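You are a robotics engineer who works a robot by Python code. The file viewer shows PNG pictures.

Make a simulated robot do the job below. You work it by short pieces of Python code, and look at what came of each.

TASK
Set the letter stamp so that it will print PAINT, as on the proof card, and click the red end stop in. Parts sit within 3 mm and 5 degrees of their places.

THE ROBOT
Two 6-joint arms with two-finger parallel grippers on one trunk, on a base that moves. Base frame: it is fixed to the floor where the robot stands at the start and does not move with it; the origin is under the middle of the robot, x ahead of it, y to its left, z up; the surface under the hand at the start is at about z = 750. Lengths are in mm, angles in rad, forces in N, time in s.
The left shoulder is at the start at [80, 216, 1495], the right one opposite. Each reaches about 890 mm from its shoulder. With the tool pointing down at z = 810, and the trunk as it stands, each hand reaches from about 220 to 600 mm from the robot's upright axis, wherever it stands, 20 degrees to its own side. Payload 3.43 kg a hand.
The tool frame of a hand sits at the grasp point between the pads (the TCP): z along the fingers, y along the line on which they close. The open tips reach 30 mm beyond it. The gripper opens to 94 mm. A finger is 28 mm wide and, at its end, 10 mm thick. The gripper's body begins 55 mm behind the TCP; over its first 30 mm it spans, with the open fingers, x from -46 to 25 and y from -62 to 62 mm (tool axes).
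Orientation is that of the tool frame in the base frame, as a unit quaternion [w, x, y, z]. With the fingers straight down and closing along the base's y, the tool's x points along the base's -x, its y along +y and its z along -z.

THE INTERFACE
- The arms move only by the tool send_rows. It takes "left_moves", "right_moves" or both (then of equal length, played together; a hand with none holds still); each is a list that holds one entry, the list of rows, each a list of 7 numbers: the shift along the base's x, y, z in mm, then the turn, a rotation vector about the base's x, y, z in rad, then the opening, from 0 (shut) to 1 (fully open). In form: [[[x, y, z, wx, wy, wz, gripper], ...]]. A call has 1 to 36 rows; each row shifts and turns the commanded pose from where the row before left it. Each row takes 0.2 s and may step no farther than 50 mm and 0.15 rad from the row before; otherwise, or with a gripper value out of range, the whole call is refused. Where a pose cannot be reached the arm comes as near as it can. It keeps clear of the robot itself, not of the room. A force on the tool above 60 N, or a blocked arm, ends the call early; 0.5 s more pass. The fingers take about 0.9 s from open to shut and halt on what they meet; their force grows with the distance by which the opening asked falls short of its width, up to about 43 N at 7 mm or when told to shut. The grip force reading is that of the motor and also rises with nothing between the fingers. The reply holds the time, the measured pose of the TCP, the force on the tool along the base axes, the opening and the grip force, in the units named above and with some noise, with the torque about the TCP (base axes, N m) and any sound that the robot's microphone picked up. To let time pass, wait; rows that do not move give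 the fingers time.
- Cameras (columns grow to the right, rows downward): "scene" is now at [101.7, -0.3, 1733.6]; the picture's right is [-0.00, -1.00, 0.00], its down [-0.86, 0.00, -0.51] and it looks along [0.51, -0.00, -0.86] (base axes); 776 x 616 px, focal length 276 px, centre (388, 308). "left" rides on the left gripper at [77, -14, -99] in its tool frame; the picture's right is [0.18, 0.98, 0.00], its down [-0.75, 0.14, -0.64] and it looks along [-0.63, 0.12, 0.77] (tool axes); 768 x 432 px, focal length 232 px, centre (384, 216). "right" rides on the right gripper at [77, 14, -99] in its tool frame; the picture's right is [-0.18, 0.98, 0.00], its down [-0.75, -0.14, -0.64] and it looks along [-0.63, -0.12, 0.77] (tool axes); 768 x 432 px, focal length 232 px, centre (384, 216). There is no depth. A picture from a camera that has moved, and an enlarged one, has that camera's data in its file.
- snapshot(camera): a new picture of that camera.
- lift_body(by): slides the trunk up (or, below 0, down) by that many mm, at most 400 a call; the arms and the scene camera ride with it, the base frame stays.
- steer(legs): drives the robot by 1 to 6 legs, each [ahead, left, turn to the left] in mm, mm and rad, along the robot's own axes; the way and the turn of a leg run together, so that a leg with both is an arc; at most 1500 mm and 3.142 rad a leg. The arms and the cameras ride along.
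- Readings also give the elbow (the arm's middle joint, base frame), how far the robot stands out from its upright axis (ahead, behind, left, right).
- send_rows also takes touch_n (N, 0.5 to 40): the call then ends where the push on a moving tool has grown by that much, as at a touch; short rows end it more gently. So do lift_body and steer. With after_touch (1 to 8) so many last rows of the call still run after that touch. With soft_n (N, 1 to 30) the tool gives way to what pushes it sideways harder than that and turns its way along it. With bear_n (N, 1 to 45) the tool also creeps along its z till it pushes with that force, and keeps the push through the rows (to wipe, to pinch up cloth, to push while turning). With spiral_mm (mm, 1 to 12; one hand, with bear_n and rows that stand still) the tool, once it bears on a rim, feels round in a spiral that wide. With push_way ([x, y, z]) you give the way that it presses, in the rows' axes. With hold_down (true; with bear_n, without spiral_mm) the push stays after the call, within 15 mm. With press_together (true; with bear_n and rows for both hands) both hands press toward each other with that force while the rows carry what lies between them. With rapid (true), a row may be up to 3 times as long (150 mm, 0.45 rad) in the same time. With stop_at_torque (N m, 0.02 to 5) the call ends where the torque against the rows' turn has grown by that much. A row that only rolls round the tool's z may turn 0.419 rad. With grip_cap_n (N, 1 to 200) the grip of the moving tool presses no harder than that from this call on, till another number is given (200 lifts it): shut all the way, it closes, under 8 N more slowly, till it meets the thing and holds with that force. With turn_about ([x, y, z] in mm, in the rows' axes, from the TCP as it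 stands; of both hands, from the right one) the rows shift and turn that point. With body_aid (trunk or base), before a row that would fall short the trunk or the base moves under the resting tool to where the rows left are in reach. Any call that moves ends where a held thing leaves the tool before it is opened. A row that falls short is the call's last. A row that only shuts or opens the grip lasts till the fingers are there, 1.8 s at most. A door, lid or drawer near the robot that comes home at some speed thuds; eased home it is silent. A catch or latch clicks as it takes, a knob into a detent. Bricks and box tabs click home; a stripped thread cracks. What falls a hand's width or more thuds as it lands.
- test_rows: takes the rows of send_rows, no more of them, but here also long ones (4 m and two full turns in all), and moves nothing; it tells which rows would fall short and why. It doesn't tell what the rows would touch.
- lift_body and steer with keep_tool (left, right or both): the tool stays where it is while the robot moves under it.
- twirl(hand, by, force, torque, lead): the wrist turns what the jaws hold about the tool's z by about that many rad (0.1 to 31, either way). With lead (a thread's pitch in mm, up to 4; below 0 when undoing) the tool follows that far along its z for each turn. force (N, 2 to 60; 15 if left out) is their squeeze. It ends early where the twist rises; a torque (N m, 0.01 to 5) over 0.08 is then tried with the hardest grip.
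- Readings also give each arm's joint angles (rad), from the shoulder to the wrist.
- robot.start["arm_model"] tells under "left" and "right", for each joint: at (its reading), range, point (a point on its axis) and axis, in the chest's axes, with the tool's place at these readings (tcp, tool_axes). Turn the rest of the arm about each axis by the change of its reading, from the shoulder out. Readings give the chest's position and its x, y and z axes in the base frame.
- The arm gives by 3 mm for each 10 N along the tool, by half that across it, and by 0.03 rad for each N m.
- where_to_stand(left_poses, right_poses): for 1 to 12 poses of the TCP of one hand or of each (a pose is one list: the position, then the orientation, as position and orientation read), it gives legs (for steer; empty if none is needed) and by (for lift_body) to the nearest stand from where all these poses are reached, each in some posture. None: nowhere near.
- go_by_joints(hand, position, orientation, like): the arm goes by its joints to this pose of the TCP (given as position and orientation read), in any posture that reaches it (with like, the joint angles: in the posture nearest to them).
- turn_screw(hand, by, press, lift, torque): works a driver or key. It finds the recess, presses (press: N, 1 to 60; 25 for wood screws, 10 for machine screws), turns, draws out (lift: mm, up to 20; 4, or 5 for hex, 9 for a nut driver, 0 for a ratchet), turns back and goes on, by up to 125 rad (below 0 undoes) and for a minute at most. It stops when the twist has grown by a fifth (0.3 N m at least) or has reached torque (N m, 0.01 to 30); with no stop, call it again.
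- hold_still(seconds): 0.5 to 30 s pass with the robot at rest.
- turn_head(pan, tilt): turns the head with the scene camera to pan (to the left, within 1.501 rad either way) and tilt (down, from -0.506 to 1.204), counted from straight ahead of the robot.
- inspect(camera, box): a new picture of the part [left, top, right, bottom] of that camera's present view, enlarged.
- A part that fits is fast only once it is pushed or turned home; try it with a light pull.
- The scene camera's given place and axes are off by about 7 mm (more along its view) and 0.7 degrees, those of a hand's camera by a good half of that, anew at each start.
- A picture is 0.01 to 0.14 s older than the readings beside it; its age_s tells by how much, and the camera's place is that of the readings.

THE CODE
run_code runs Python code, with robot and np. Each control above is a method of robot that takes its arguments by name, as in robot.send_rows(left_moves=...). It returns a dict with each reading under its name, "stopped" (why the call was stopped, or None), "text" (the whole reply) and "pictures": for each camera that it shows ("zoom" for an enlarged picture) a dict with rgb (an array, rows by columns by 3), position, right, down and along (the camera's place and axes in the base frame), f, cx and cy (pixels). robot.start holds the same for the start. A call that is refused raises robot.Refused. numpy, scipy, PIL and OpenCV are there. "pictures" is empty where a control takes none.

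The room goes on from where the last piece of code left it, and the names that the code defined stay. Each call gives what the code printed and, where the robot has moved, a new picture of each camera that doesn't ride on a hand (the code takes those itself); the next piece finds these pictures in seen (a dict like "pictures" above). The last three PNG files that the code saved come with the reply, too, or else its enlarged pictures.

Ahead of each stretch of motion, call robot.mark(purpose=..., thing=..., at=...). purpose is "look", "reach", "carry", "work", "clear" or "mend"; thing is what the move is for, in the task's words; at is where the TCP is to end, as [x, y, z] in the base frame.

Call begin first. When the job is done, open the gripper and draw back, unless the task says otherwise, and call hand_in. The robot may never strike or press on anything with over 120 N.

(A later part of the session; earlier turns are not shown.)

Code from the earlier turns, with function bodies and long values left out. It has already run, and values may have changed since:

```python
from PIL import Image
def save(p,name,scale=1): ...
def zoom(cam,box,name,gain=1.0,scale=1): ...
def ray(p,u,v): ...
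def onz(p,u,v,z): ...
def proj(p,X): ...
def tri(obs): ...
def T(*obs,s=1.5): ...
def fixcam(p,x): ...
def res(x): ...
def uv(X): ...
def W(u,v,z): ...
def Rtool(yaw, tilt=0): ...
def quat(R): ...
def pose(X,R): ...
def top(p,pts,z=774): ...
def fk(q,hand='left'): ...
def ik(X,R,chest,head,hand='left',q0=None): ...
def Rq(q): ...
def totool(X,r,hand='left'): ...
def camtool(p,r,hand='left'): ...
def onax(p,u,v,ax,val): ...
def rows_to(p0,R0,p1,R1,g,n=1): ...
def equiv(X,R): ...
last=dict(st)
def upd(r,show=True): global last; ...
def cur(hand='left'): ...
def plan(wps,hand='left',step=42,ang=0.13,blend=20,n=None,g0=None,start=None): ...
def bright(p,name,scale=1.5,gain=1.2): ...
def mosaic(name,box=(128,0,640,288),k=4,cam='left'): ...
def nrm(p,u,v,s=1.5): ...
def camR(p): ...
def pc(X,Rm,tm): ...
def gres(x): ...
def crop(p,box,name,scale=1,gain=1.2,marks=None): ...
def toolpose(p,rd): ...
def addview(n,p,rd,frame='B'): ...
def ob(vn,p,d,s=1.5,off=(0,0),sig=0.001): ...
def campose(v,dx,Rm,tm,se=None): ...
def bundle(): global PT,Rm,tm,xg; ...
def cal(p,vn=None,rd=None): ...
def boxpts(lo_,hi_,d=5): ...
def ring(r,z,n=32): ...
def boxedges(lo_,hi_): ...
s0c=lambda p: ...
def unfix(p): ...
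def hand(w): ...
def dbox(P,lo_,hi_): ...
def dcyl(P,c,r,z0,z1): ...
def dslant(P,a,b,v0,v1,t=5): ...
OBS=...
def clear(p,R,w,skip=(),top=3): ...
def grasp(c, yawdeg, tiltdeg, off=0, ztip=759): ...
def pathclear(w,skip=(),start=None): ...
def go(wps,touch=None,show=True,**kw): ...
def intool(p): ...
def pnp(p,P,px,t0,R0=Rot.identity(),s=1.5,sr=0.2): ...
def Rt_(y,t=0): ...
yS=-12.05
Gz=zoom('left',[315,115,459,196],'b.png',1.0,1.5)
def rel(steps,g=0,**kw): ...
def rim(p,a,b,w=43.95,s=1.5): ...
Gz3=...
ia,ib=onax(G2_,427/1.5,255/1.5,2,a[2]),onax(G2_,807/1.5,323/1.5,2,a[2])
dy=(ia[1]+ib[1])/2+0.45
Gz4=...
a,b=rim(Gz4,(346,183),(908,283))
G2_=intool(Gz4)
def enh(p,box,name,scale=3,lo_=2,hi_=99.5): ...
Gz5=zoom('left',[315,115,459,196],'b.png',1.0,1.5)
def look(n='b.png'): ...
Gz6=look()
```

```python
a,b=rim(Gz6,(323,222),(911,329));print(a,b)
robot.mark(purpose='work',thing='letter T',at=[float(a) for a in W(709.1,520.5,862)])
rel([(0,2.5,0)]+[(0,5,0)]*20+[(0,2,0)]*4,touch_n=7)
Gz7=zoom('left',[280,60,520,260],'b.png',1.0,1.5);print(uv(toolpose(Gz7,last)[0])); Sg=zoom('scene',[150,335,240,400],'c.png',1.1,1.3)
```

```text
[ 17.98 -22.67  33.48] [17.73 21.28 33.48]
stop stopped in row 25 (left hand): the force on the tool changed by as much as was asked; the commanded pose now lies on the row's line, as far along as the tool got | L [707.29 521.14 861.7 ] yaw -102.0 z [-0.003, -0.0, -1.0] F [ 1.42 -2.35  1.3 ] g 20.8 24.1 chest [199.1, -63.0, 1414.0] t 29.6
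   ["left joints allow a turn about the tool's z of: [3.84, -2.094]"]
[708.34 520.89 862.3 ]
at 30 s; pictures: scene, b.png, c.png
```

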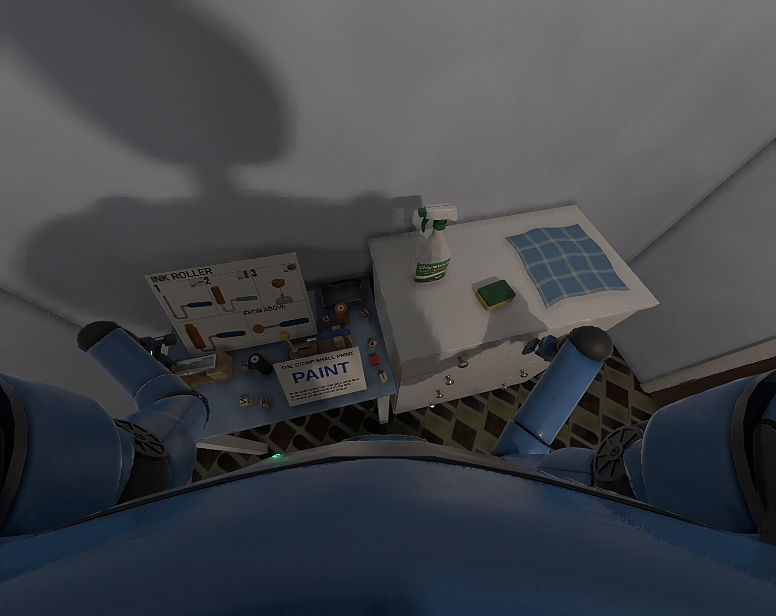

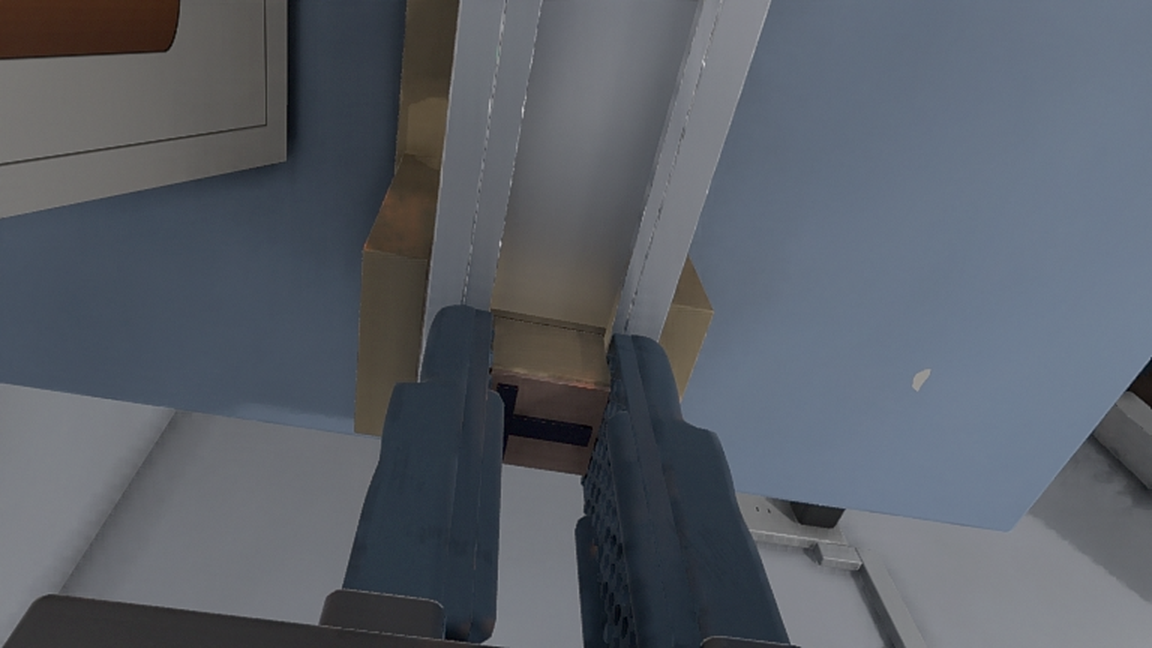

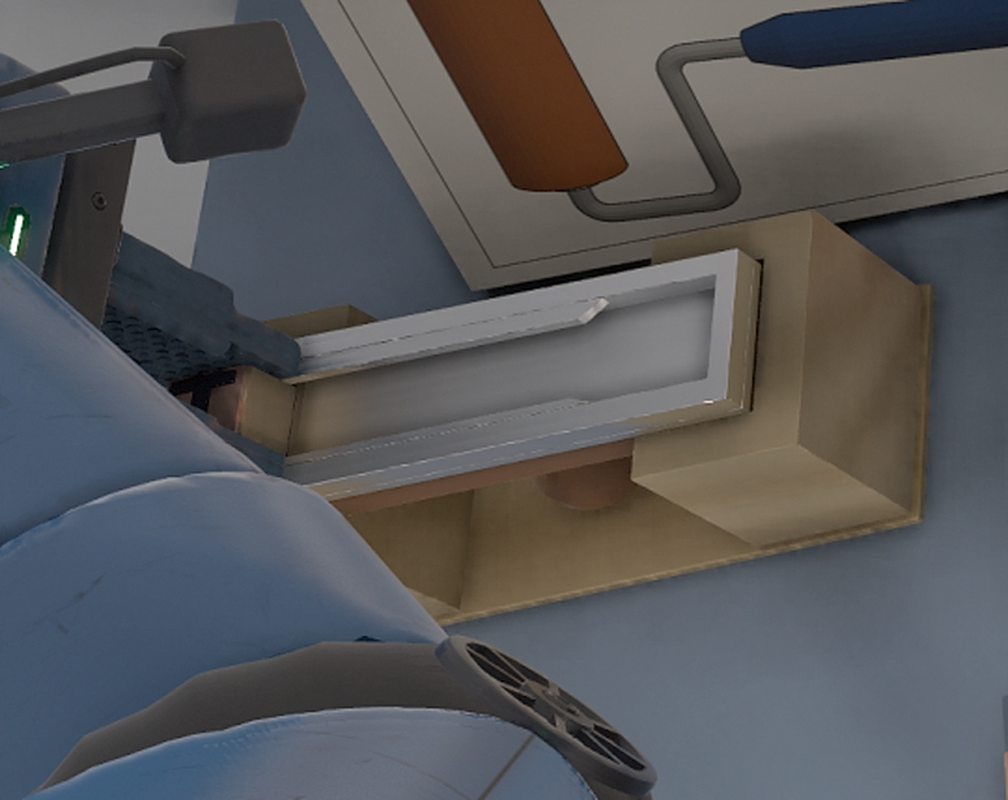

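```python
def est():
    return toolpose(robot.snapshot(camera='left')['pictures']['left'],last)
del OBS['T']
OBS['set']=lambda P:dbox(P,[697,511,800],[720,532,845])
p0,R0=est()
pg,Rg=grasp((582.9,334.6),173.6,0,5.5,760.5)
wps=[(p0+[0,0,32],R0,0.42),(W(625,400,885),Rt_(205),0.42),(pg+[0,0,45],Rg,0.40),(pg+[0,0,12],Rg,0.40)]
rows=plan(wps,g0=0.42,start=(p0,R0),blend=12)+[[0,0,-8,0,0,0,0.40],[0,0,-4,0,0,0,0.40]]
print(len(rows),pathclear(39,('N','table')))
robot.mark(purpose='clear',thing='letter T',at=[float(a) for a in wps[0][0]])
upd(robot.send_rows(left_moves=[[[0,0,0,0,0,0,0.42]]]))
robot.mark(purpose='reach',thing='letter N',at=[float(a) for a in pg])
upd(robot.send_rows(left_moves=[rows]));print(uv(pg))
Nz=zoom('left',[325,130,453,202],'b.png',1.2,1.5);Nz['rd']=dict(last);print(uv(toolpose(Nz,last)[0]))
Sg=zoom('scene',[155,335,245,400],'c.png',1.1,1.3)
```

```text
17 [(7.1, 'fing', 'set'), (10.3, 'fing', 'R'), (32.2, 'fing', 'stamp'), (43.4, 'fing', 'cradle')]
stop None | L [706.46 523.11 861.9 ] yaw -102.0 z [-0.003, -0.0, -1.0] F [ 0.06 -0.29 -1.3 ] g 40.2 0.2 chest [199.2, -62.2, 1414.0] t 31.0
   ['left_mean force: [0.53, -1.35, 0.35]', 'right_mean force: [-0.13, -0.24, 0.02]', "left joints allow a turn about the tool's z of: [3.84, -2.094]"]
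stop None | L [576.67 336.91 789.5 ] yaw 173.7 z [0.004, 0.001, -1.0] F [-0.42  0.52 -0.9 ] g 36.8 0.1 chest [199.0, -62.6, 1414.0] t 34.7
   ["left joints allow a turn about the tool's z of: [2.443, -3.491]"]
[577.43 334.06 790.5 ]
[576.53 336.5  790.82]
at 35 s; pictures: scene, b.png, c.png
```

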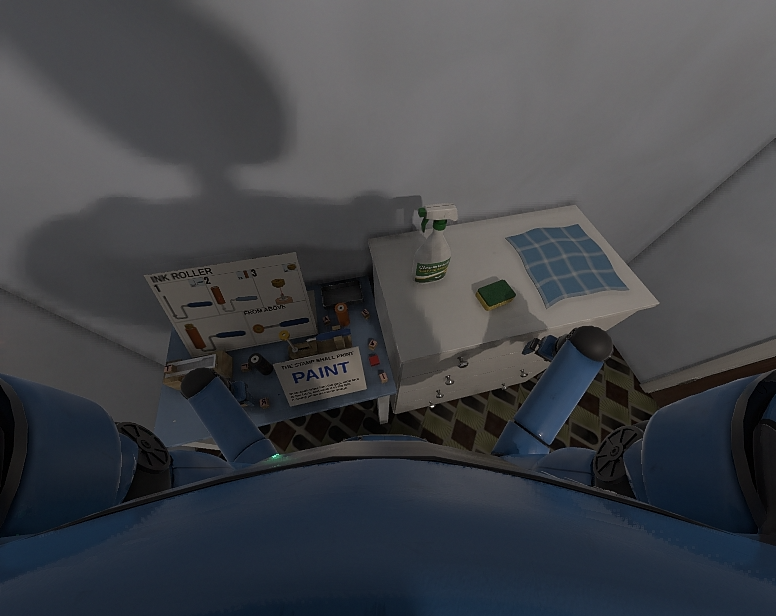

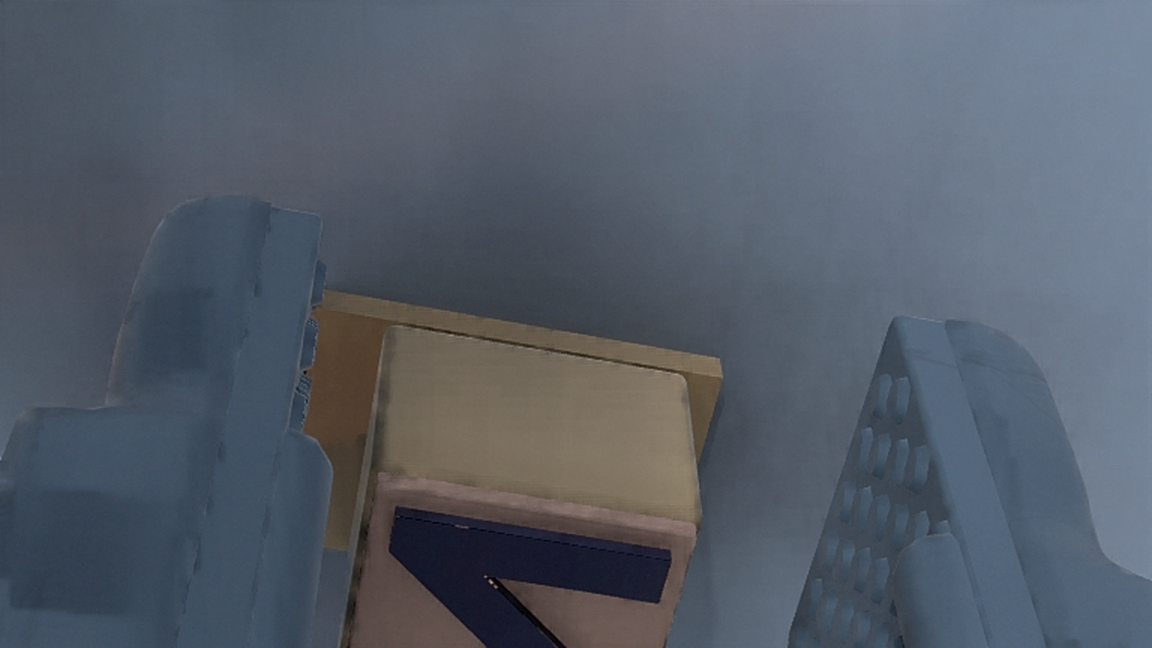

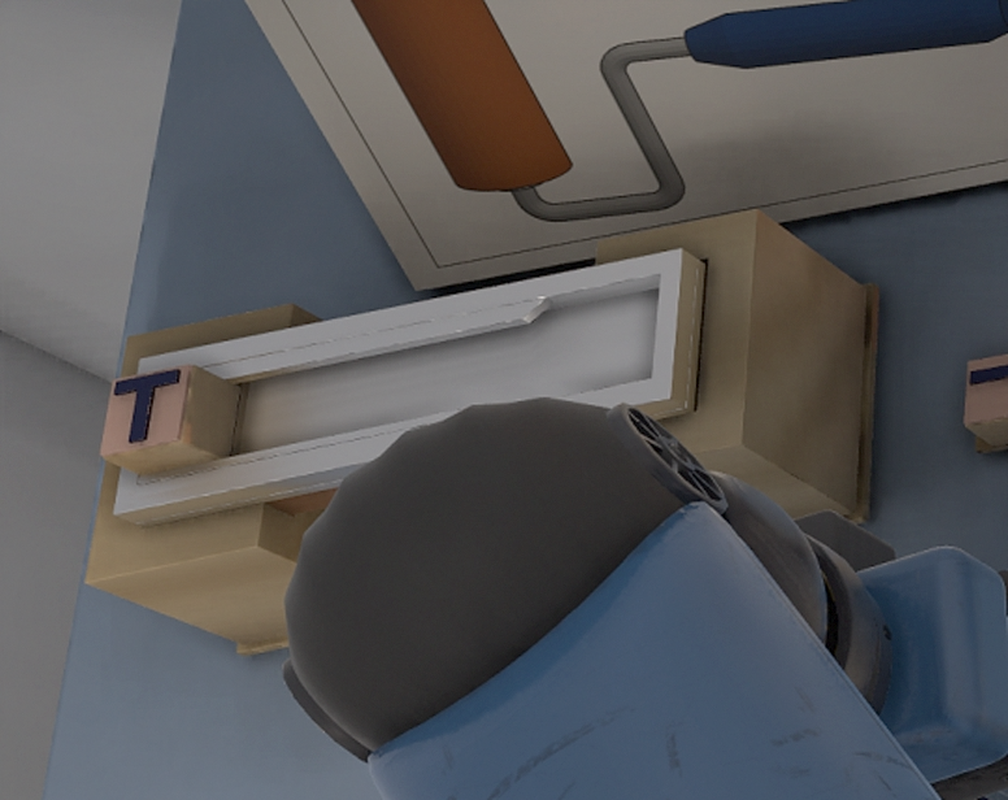

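```python
def face(p,a,b,s=1.5):
    # bottom corners of the body's near face (22 mm apart)
    A,Bq=rim(p,a,b,22.07,s); return A,Bq
print(face(Gz,(478,342),(749,389)))
a,b=face(Nz,(385,325),(686,375));print(a,b)
Nt=intool(Nz);zz=790.8-747.3
print(onax(Nt,324/1.5,290/1.5,2,zz),onax(Nt,720/1.5,358/1.5,2,zz),onax(Nt,385/1.5,325/1.5,2,zz-3.3),onax(Nt,686/1.5,375/1.5,2,zz-3.3))
c=(onax(Nt,385/1.5,325/1.5,2,zz-3.3)+onax(Nt,686/1.5,375/1.5,2,zz-3.3))/2
d=cur()[1].apply([c[0]-4.5,c[1]-0.7,0]);d[2]=0;print(uv(d))
upd(robot.send_rows(left_moves=[[[*map(float,d),0,0,0,0.36],[0,0,0,0,0,0,0.0]]],grip_cap_n=25))
Ng=look()
```

```text
(array([ 7.39, -9.98, 40.58]), array([ 7.33, 12.09, 40.58]))
[  1.38 -13.53  39.49] [ 1.37  8.54 39.49]
[  1.22 -18.2   43.5 ] [ 1.08 11.43 43.5 ] [  1.   -13.52  40.2 ] [ 0.99  8.67 40.2 ]
[ 3.8  -2.76  0.  ]
stop None | L [580.68 333.47 789.3 ] yaw 173.7 z [0.004, 0.003, -1.0] F [0.29 0.06 0.4 ] g 20.8 25.5 chest [199.0, -62.5, 1414.0] t 36.0
   ["left joints allow a turn about the tool's z of: [2.443, -3.491]"]
pose [580.9  333.16 790.2 ]
at 36 s; pictures: scene, b.png
```

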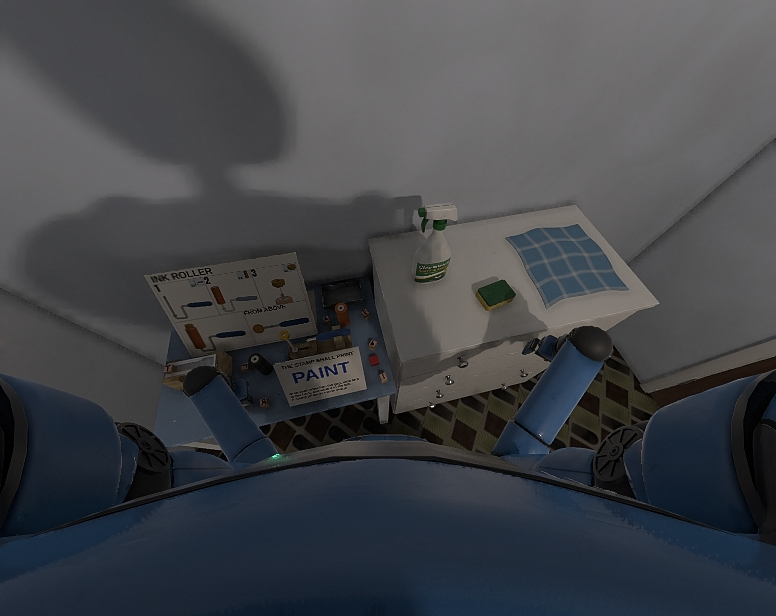

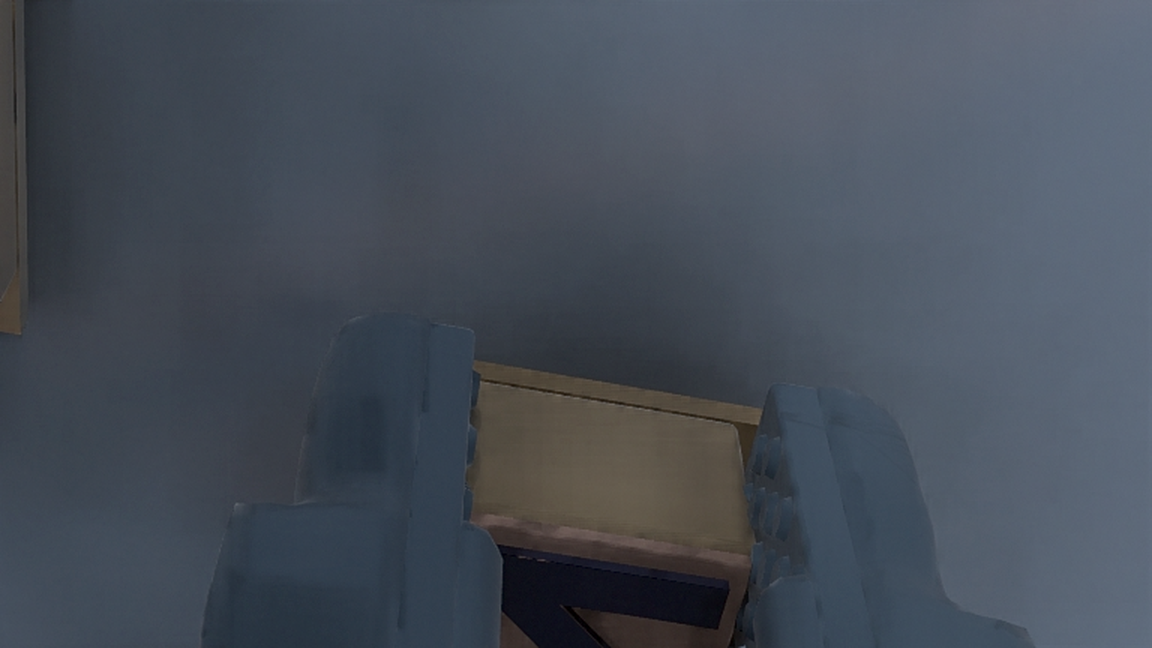

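```python
Nt=intool(Ng); e=onax(Nt,736/1.5,426/1.5,2,39.5); print(e,onax(Nt,482/1.5,383/1.5,2,39.5),onax(Nt,751/1.5,541/1.5,0,e[0]), 'T:',onax(Nt,749/1.5,389/1.5,2,39.3),onax(Nt,764/1.5,502/1.5,0,7.94))
p0,R0=est();RS=Rt_(270+yS)
pS=W(709.3,414.4-(8.0-e[0]),875)
wps=[(p0+[0,0,45],R0,0),(W(620,360,888),Rt_(205),0),(pS+[0,0,16],RS,0)]
rows=plan(wps,g0=0,start=(p0,R0),blend=15)+[[0,0,-10,0,0,0,0],[0,0,-6,0,0,0,0]]
print(len(rows),pathclear(22,('N','table')))
robot.mark(purpose='carry',thing='letter N',at=[float(a) for a in pS-[0,0,13]])
upd(robot.send_rows(left_moves=[rows]));print(uv(pS))
z=look();enh(z,[200,80,640,320],'c.png',3)
```

```text
[ 4.47 11.65 39.5 ] [ 4.5  -9.16 39.5 ] [ 4.47 11.43 21.93] T: [ 7.95 11.83 39.3 ] [ 7.94 11.5  21.75]
16 [(18.0, 'fing', 'R'), (33.7, 'fing', 'stamp'), (47.2, 'fing', 'cradle'), (53.6, 'fing', 'black')]
stop None | L [708.43 408.5  874.7 ] yaw -101.7 z [0.0, 0.0, -1.0] F [ 0.49  0.1  -1.  ] g 20.8 25.1 chest [199.3, -62.5, 1414.0] t 39.7
   ["left joints allow a turn about the tool's z of: [4.014, -1.92]"]
[709.3  410.87 875.  ]
pose [708.35 408.87 874.84]
at 40 s; pictures: scene, b.png, c.png
```

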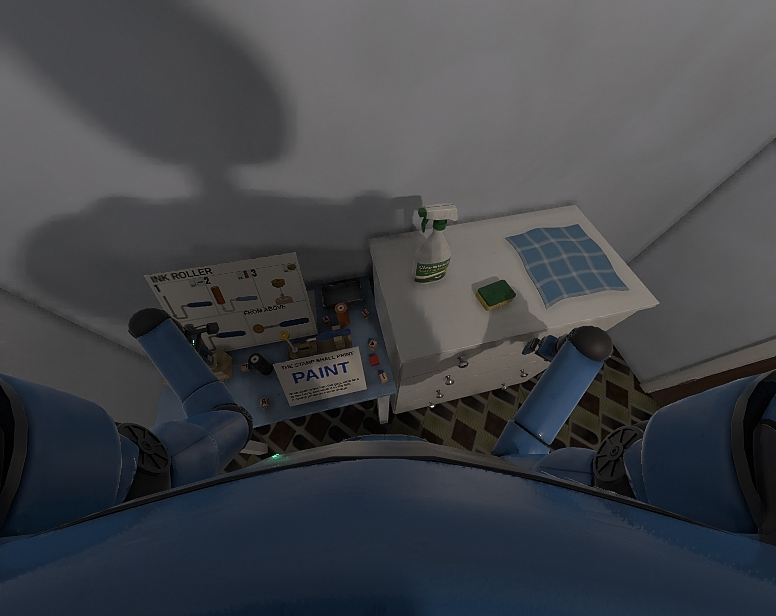

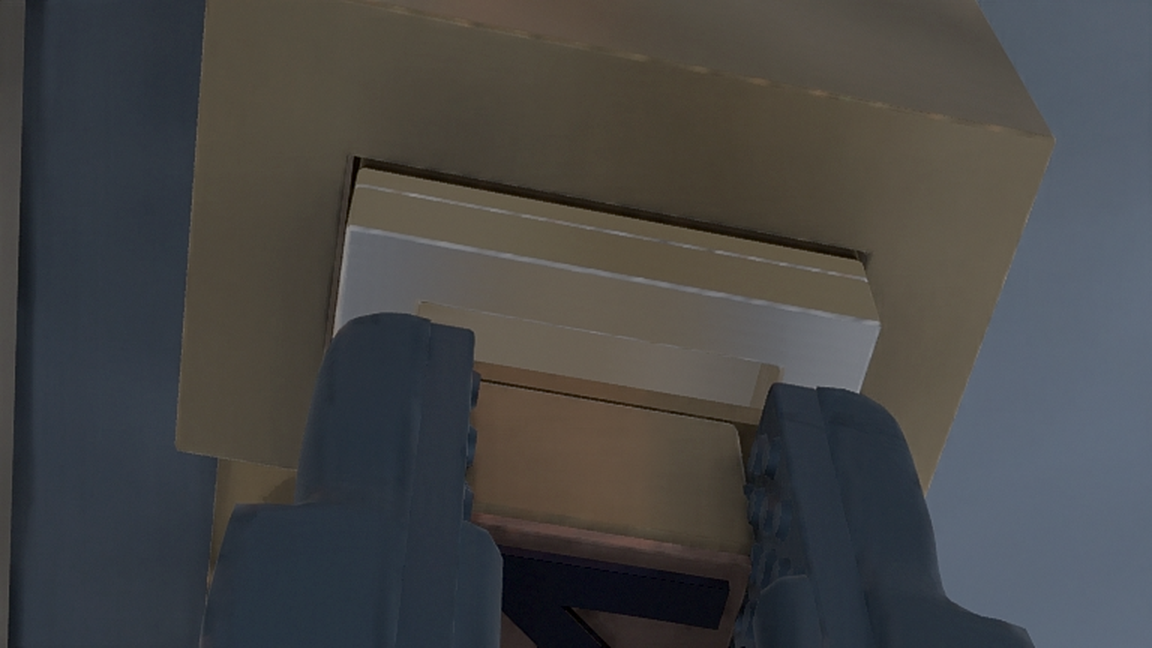

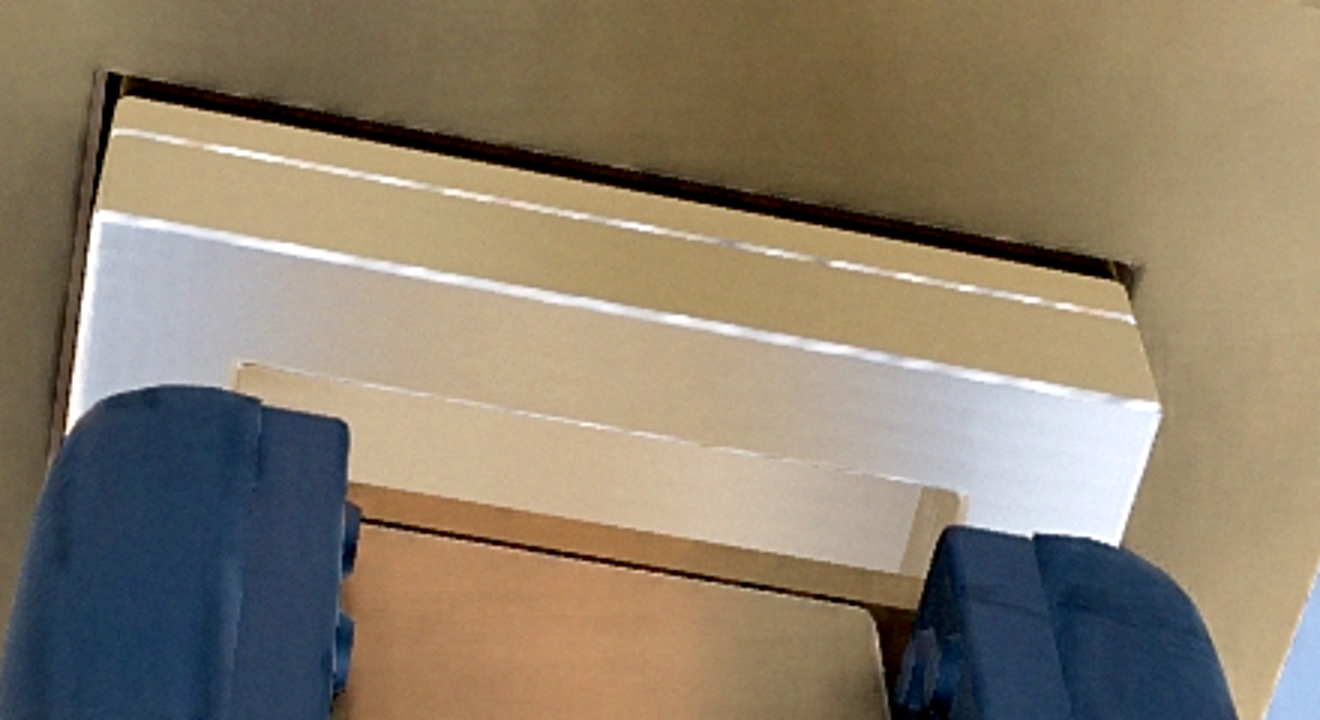

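```python
def align(z,a,b,e,gapx=4.0,off=-12.25):
    A,Bq=rim(z,a,b);c=(A+Bq)/2
    d=np.array([c[0]-5.25-gapx-e[0],c[1]-(e[1]+off),c[2]-(e[2]+3.3)])
    print('rim',c,'yaw',np.degrees(np.arctan2(A[0]-Bq[0],Bq[1]-A[1])).round(2),'tool-shift',d); return d
d=align(z,(347,224),(881,324),e)
rel([(-d[1],-d[0],-1.5),(0,0,-(d[2]-2.3))])
z=look();enh(z,[200,80,640,320],'c.png',3)
```

```text
rim [12.34  0.52 46.48] yaw 0.62 tool-shift [-1.38  1.12  3.68]
stop None | L [708.01 412.39 871.2 ] yaw -101.7 z [0.0, 0.0, -1.0] F [-0.17 -0.14  0.4 ] g 20.8 25.3 chest [199.3, -62.4, 1414.0] t 40.4
   ["left joints allow a turn about the tool's z of: [4.014, -1.92]"]
pose [708.17 412.07 871.75]
at 40 s; pictures: scene, b.png, c.png
```

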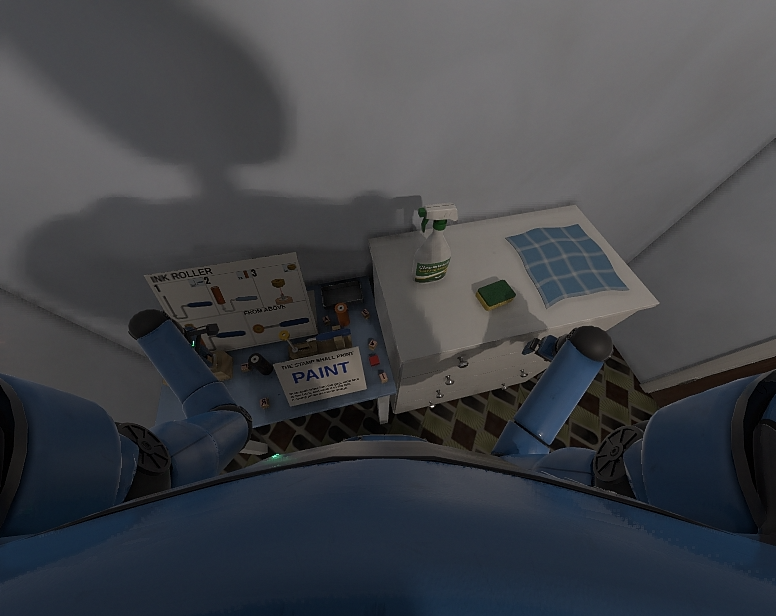

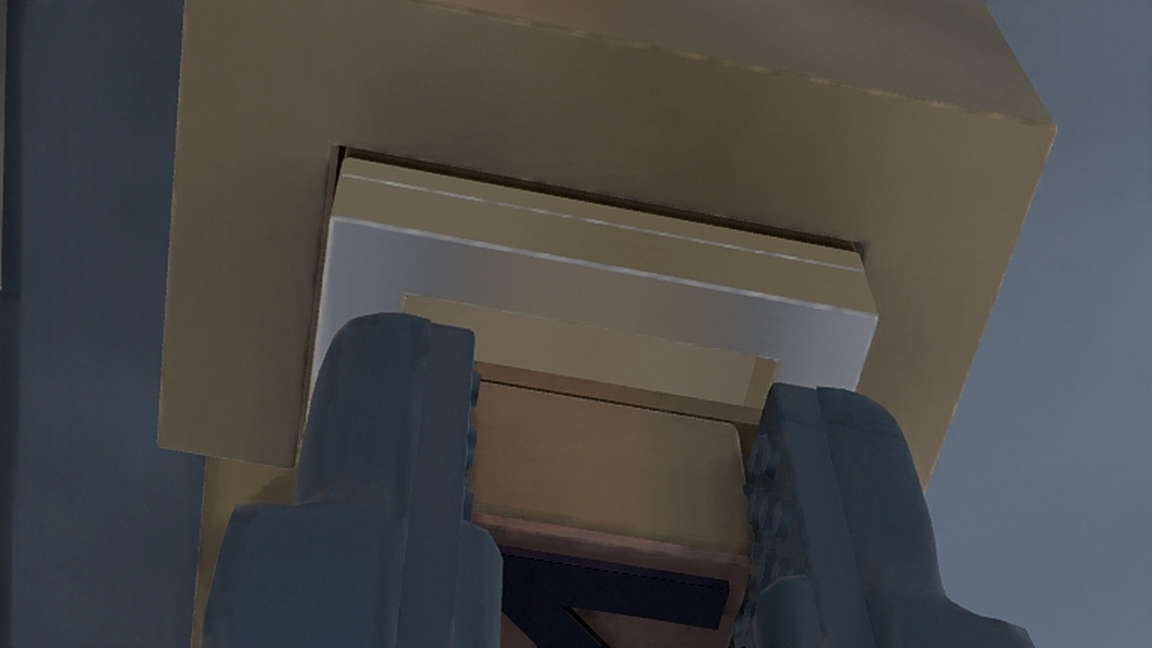

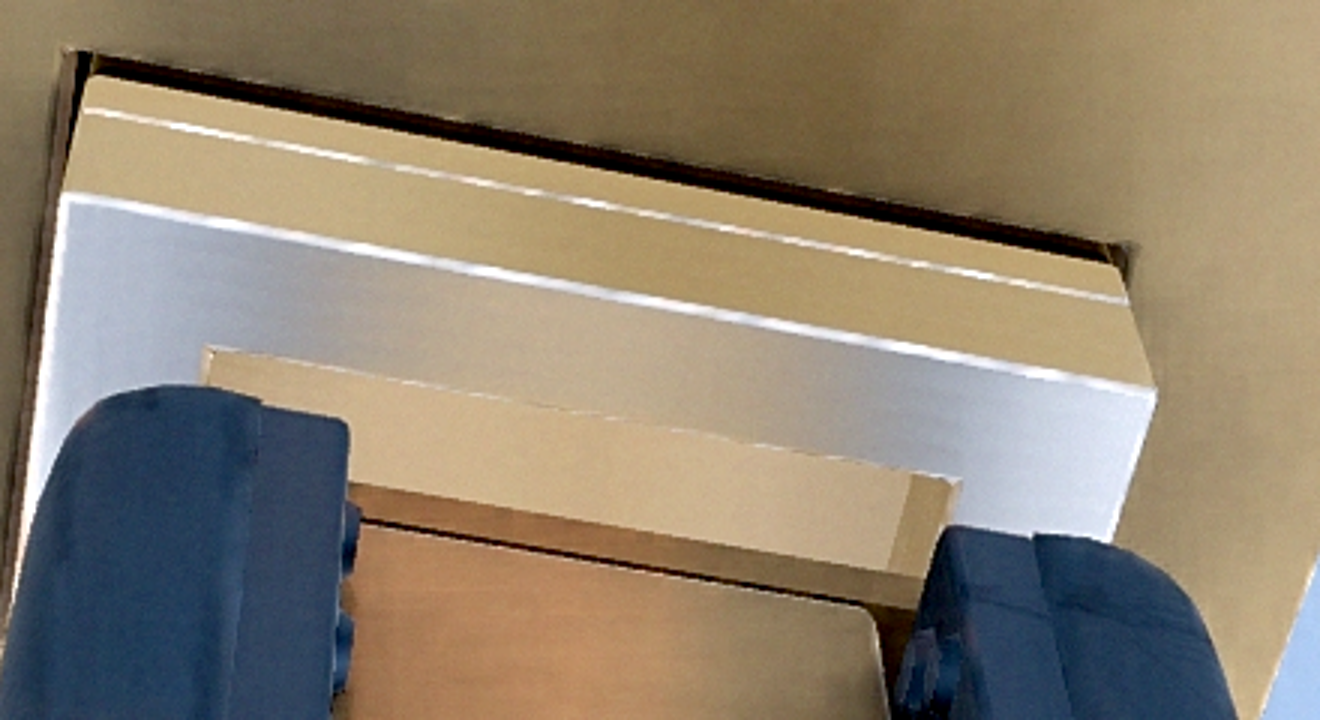

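```python
d=align(z,(331,215.5),(878,316),e)
if abs(d[1])<0.5:
    rel([(-d[1]*0.7,0,-1.0)]+[(0,0,-2)]*7,touch_n=4)
    z=look('a.png'); pz=uv(toolpose(z,last)[0])
    if pz[2]<864:
        robot.mark(purpose='work',thing='letter N',at=[float(a) for a in W(pz[0],pz[1]+86,pz[2])])
        rel([(0,2.5,0)]+[(0,5,0)]*16+[(0,2,0)]*5,touch_n=7)
        z=zoom('left',[280,100,520,300],'b.png',1.0,1.5);print(uv(toolpose(z,last)[0])-pz); Sg=zoom('scene',[150,335,240,400],'c.png',1.1,1.3)
```

```text
rim [14.06 -0.67 43.72] yaw 0.39 tool-shift [ 0.34 -0.07  0.92]
stop stopped in row 8 (left hand): the force on the tool changed by as much as was asked; the commanded pose now lies on the row's line, as far along as the tool got | L [707.98 410.14 862.4 ] yaw -101.7 z [0.0, 0.0, -1.0] F [ 1.14 -0.57  1.5 ] g 20.8 25.5 chest [199.0, -62.5, 1414.0] t 42.5
   ["left joints allow a turn about the tool's z of: [4.014, -1.92]"]
pose [708.04 411.35 862.92]
stop stopped in row 4 (left hand): the force on the tool changed by as much as was asked; the commanded pose now lies on the row's line, as far along as the tool got | L [707.1  418.54 861.8 ] yaw -101.8 z [0.0, 0.0, -1.0] F [-0.01 -0.92 -0.1 ] g 20.8 25.1 chest [199.0, -62.6, 1414.0] t 43.8
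   ["left joints allow a turn about the tool's z of: [3.84, -1.92]"]
[-0.39  7.68 -0.16]
at 44 s; pictures: scene, a.png, b.png, c.png
```

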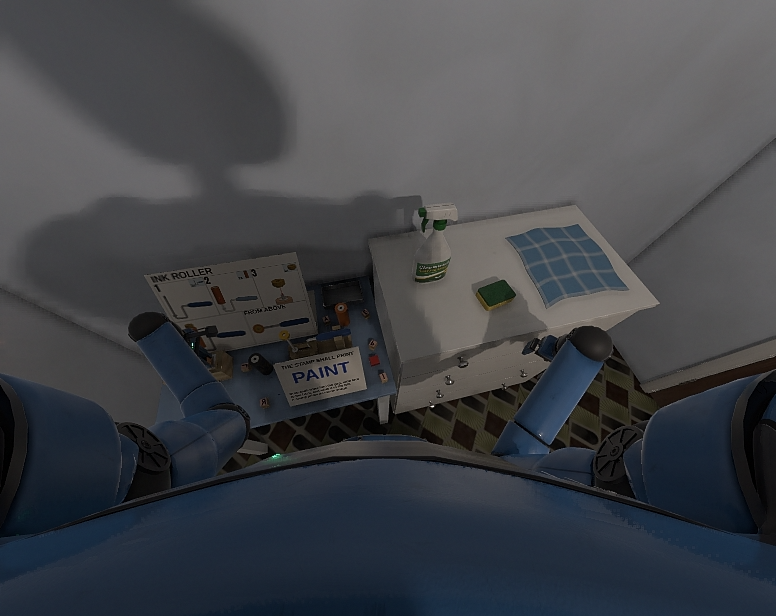

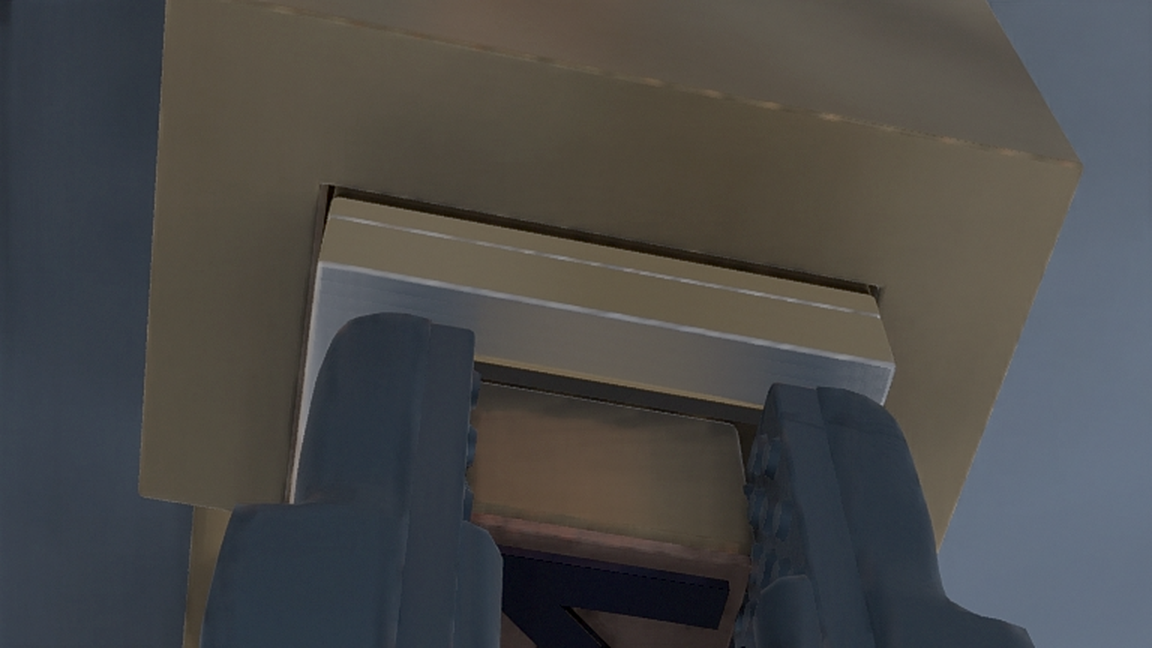

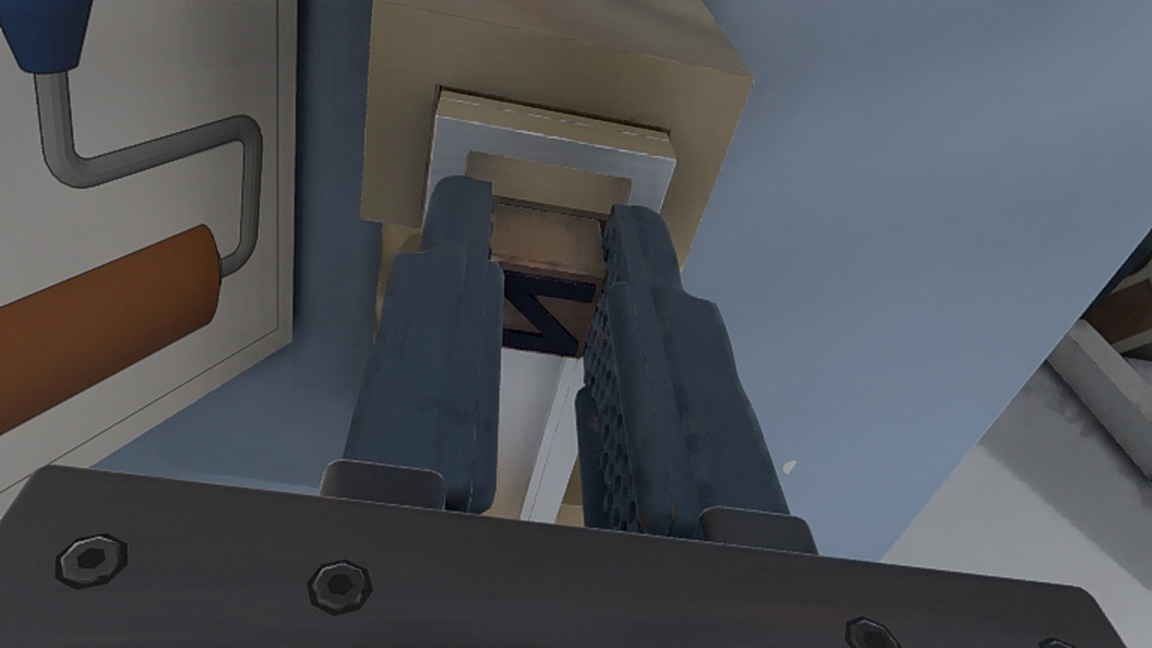

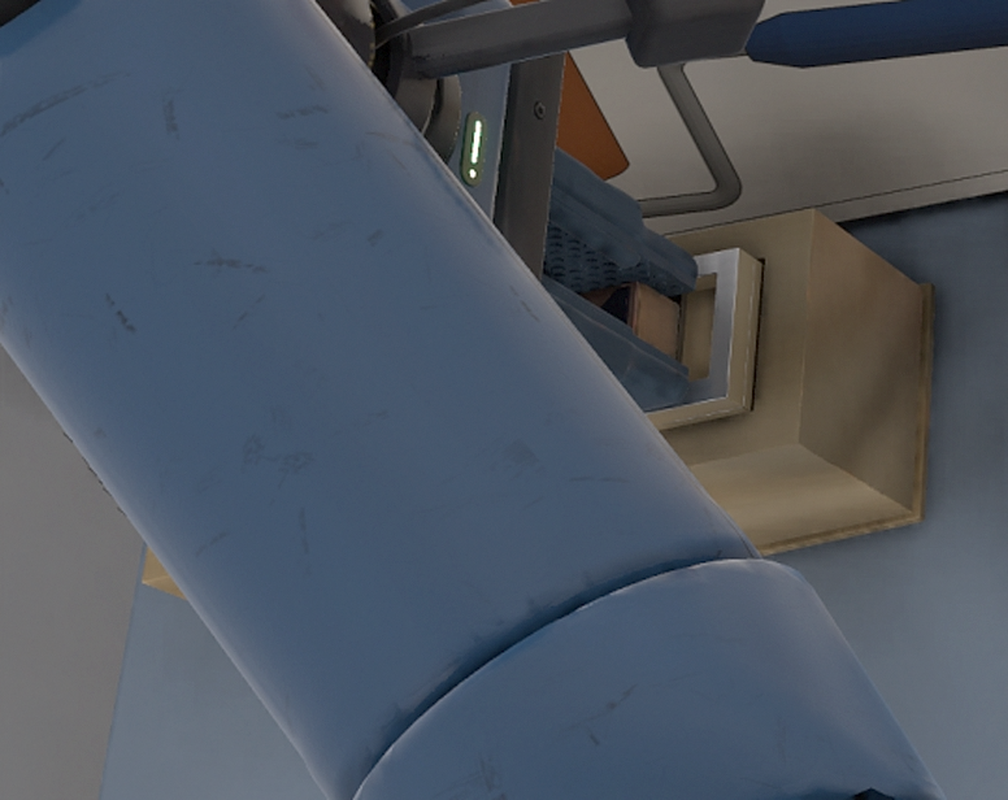

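```python
z=look('b.png');enh(z,[180,60,640,400],'c.png',2.6)
z2_=zoom('left',[340,190,436,262],'a.png',1.0,1.5)
print(last['left_moment'],last['left_contact_force'])
```

```text
pose [707.65 419.03 862.76]
[0.01, 0.01, 0.0] [-0.2, -0.9, -0.1]
at 44 s; pictures: b.png, c.png, a.png
```

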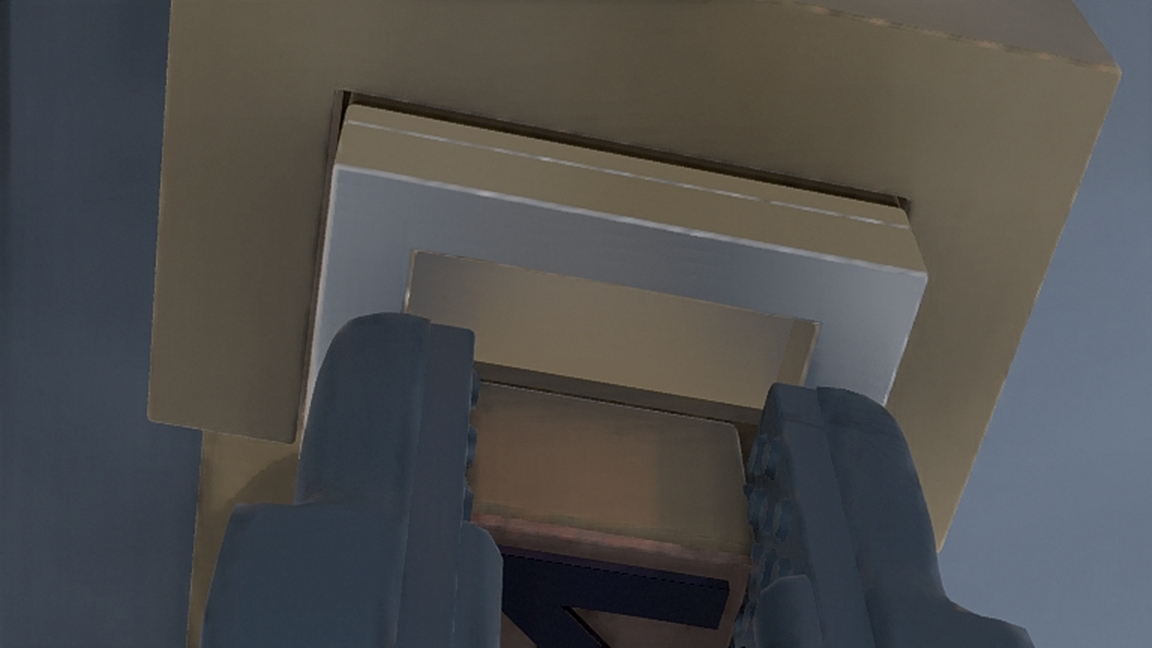

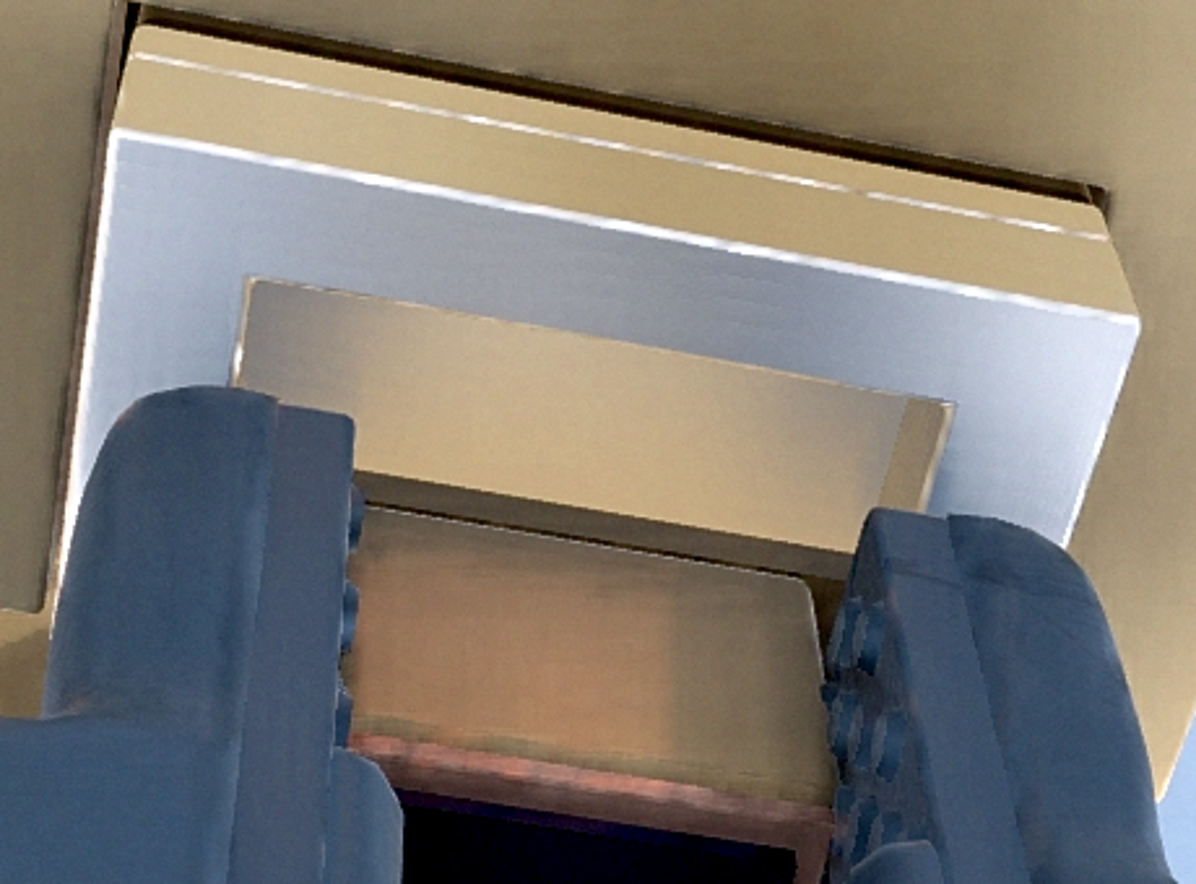

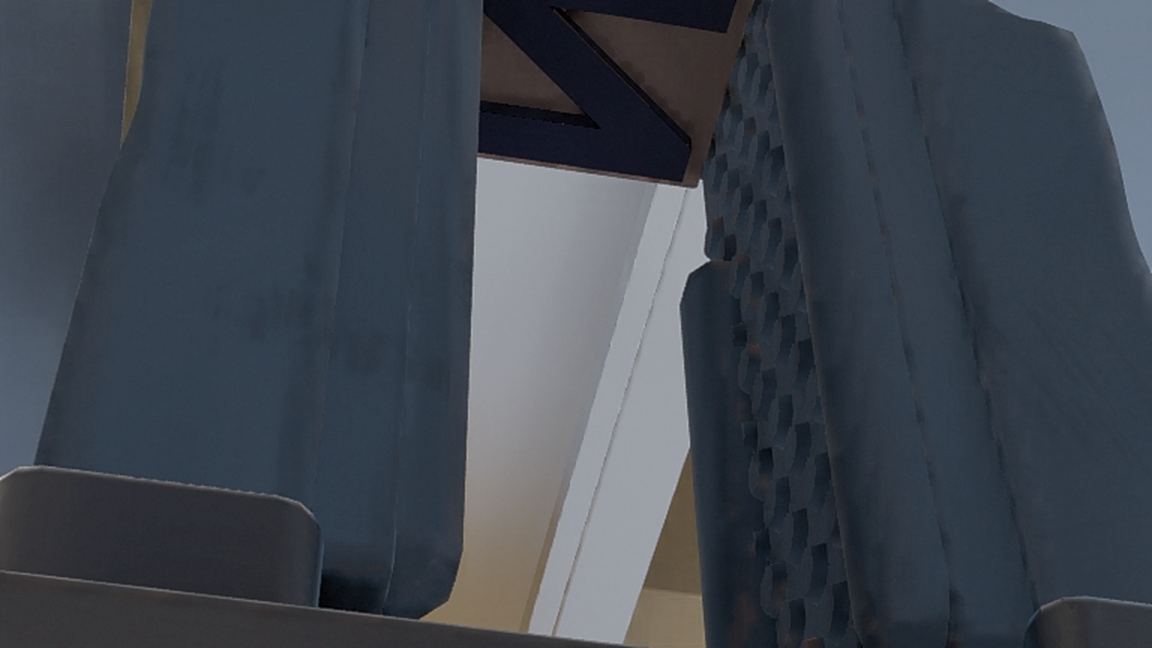

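```python
d=align(z,(334,164),(928,276),e)
print('before'); align(z,(319,260),(895,366),e)
zt=rim(z,(334,164),(928,276))[0][2]; q=intool(z2_)
for a in [(658,184),(530,630),(688,188),(552,634),(690,450),(624,642)]: print(a,onax(q,a[0]/1.5,a[1]/1.5,2,zt))
for a in [(696,187),(478,156),(748,0)]: print('Ntop',onax(q,a[0]/1.5,a[1]/1.5,2,18.8))
q=intool(z);print('floor',onax(q,793/1.5,320/1.5,1,14.9),onax(q,777/1.5,382/1.5,1,14.9),onax(q,818/1.5,325/1.5,2,zt))
```

```text
rim [21.7  -0.43 34.55] yaw 0.47 tool-shift [ 7.98  0.17 -8.25]
before
rim [14.47 -0.73 34.32] yaw 0.59 tool-shift [ 0.75 -0.13 -8.48]
(658, 184) [-26.99  11.87  34.55]
(530, 630) [-83.02  11.67  34.55]
(688, 188) [-26.95  14.32  34.55]
(552, 634) [-83.22  13.87  34.55]
(690, 450) [-56.01  21.24  34.55]
(624, 642) [-83.13  20.97  34.55]
Ntop [-14.63  11.17  18.8 ]
Ntop [-14.7  -4.3  18.8]
Ntop [ 1.22 10.94 18.8 ]
floor [11.96 14.9  44.6 ] [ 6.72 14.9  43.96] [16.31 14.63 34.55]
at 44 s; pictures: none, as the robot has not moved
```

```python
rel([(0.1,-0.3,-0.8),(0,1.5,0),(0,2.5,0)]+[(0,5,0)]*14+[(0,2,0)]*6,touch_n=9)
z=zoom('left',[280,100,520,300],'b.png',1.0,1.5);print(uv(toolpose(z,last)[0])-pz); Sg=zoom('scene',[150,335,240,400],'c.png',1.1,1.3)
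```

```text
stop stopped in row 23 (left hand): the force on the tool changed by as much as was asked; the commanded pose now lies on the row's line, as far along as the tool got | L [709.02 496.25 862.2 ] yaw -102.0 z [0.005, -0.009, -1.0] F [ 3.82 -5.42  2.5 ] g 20.8 25.8 chest [198.6, -61.7, 1415.3] t 48.9
   ["left joints allow a turn about the tool's z of: [3.84, -2.094]"]
[ 0.74 85.42 -0.68]
at 49 s; pictures: scene, b.png, c.png
```

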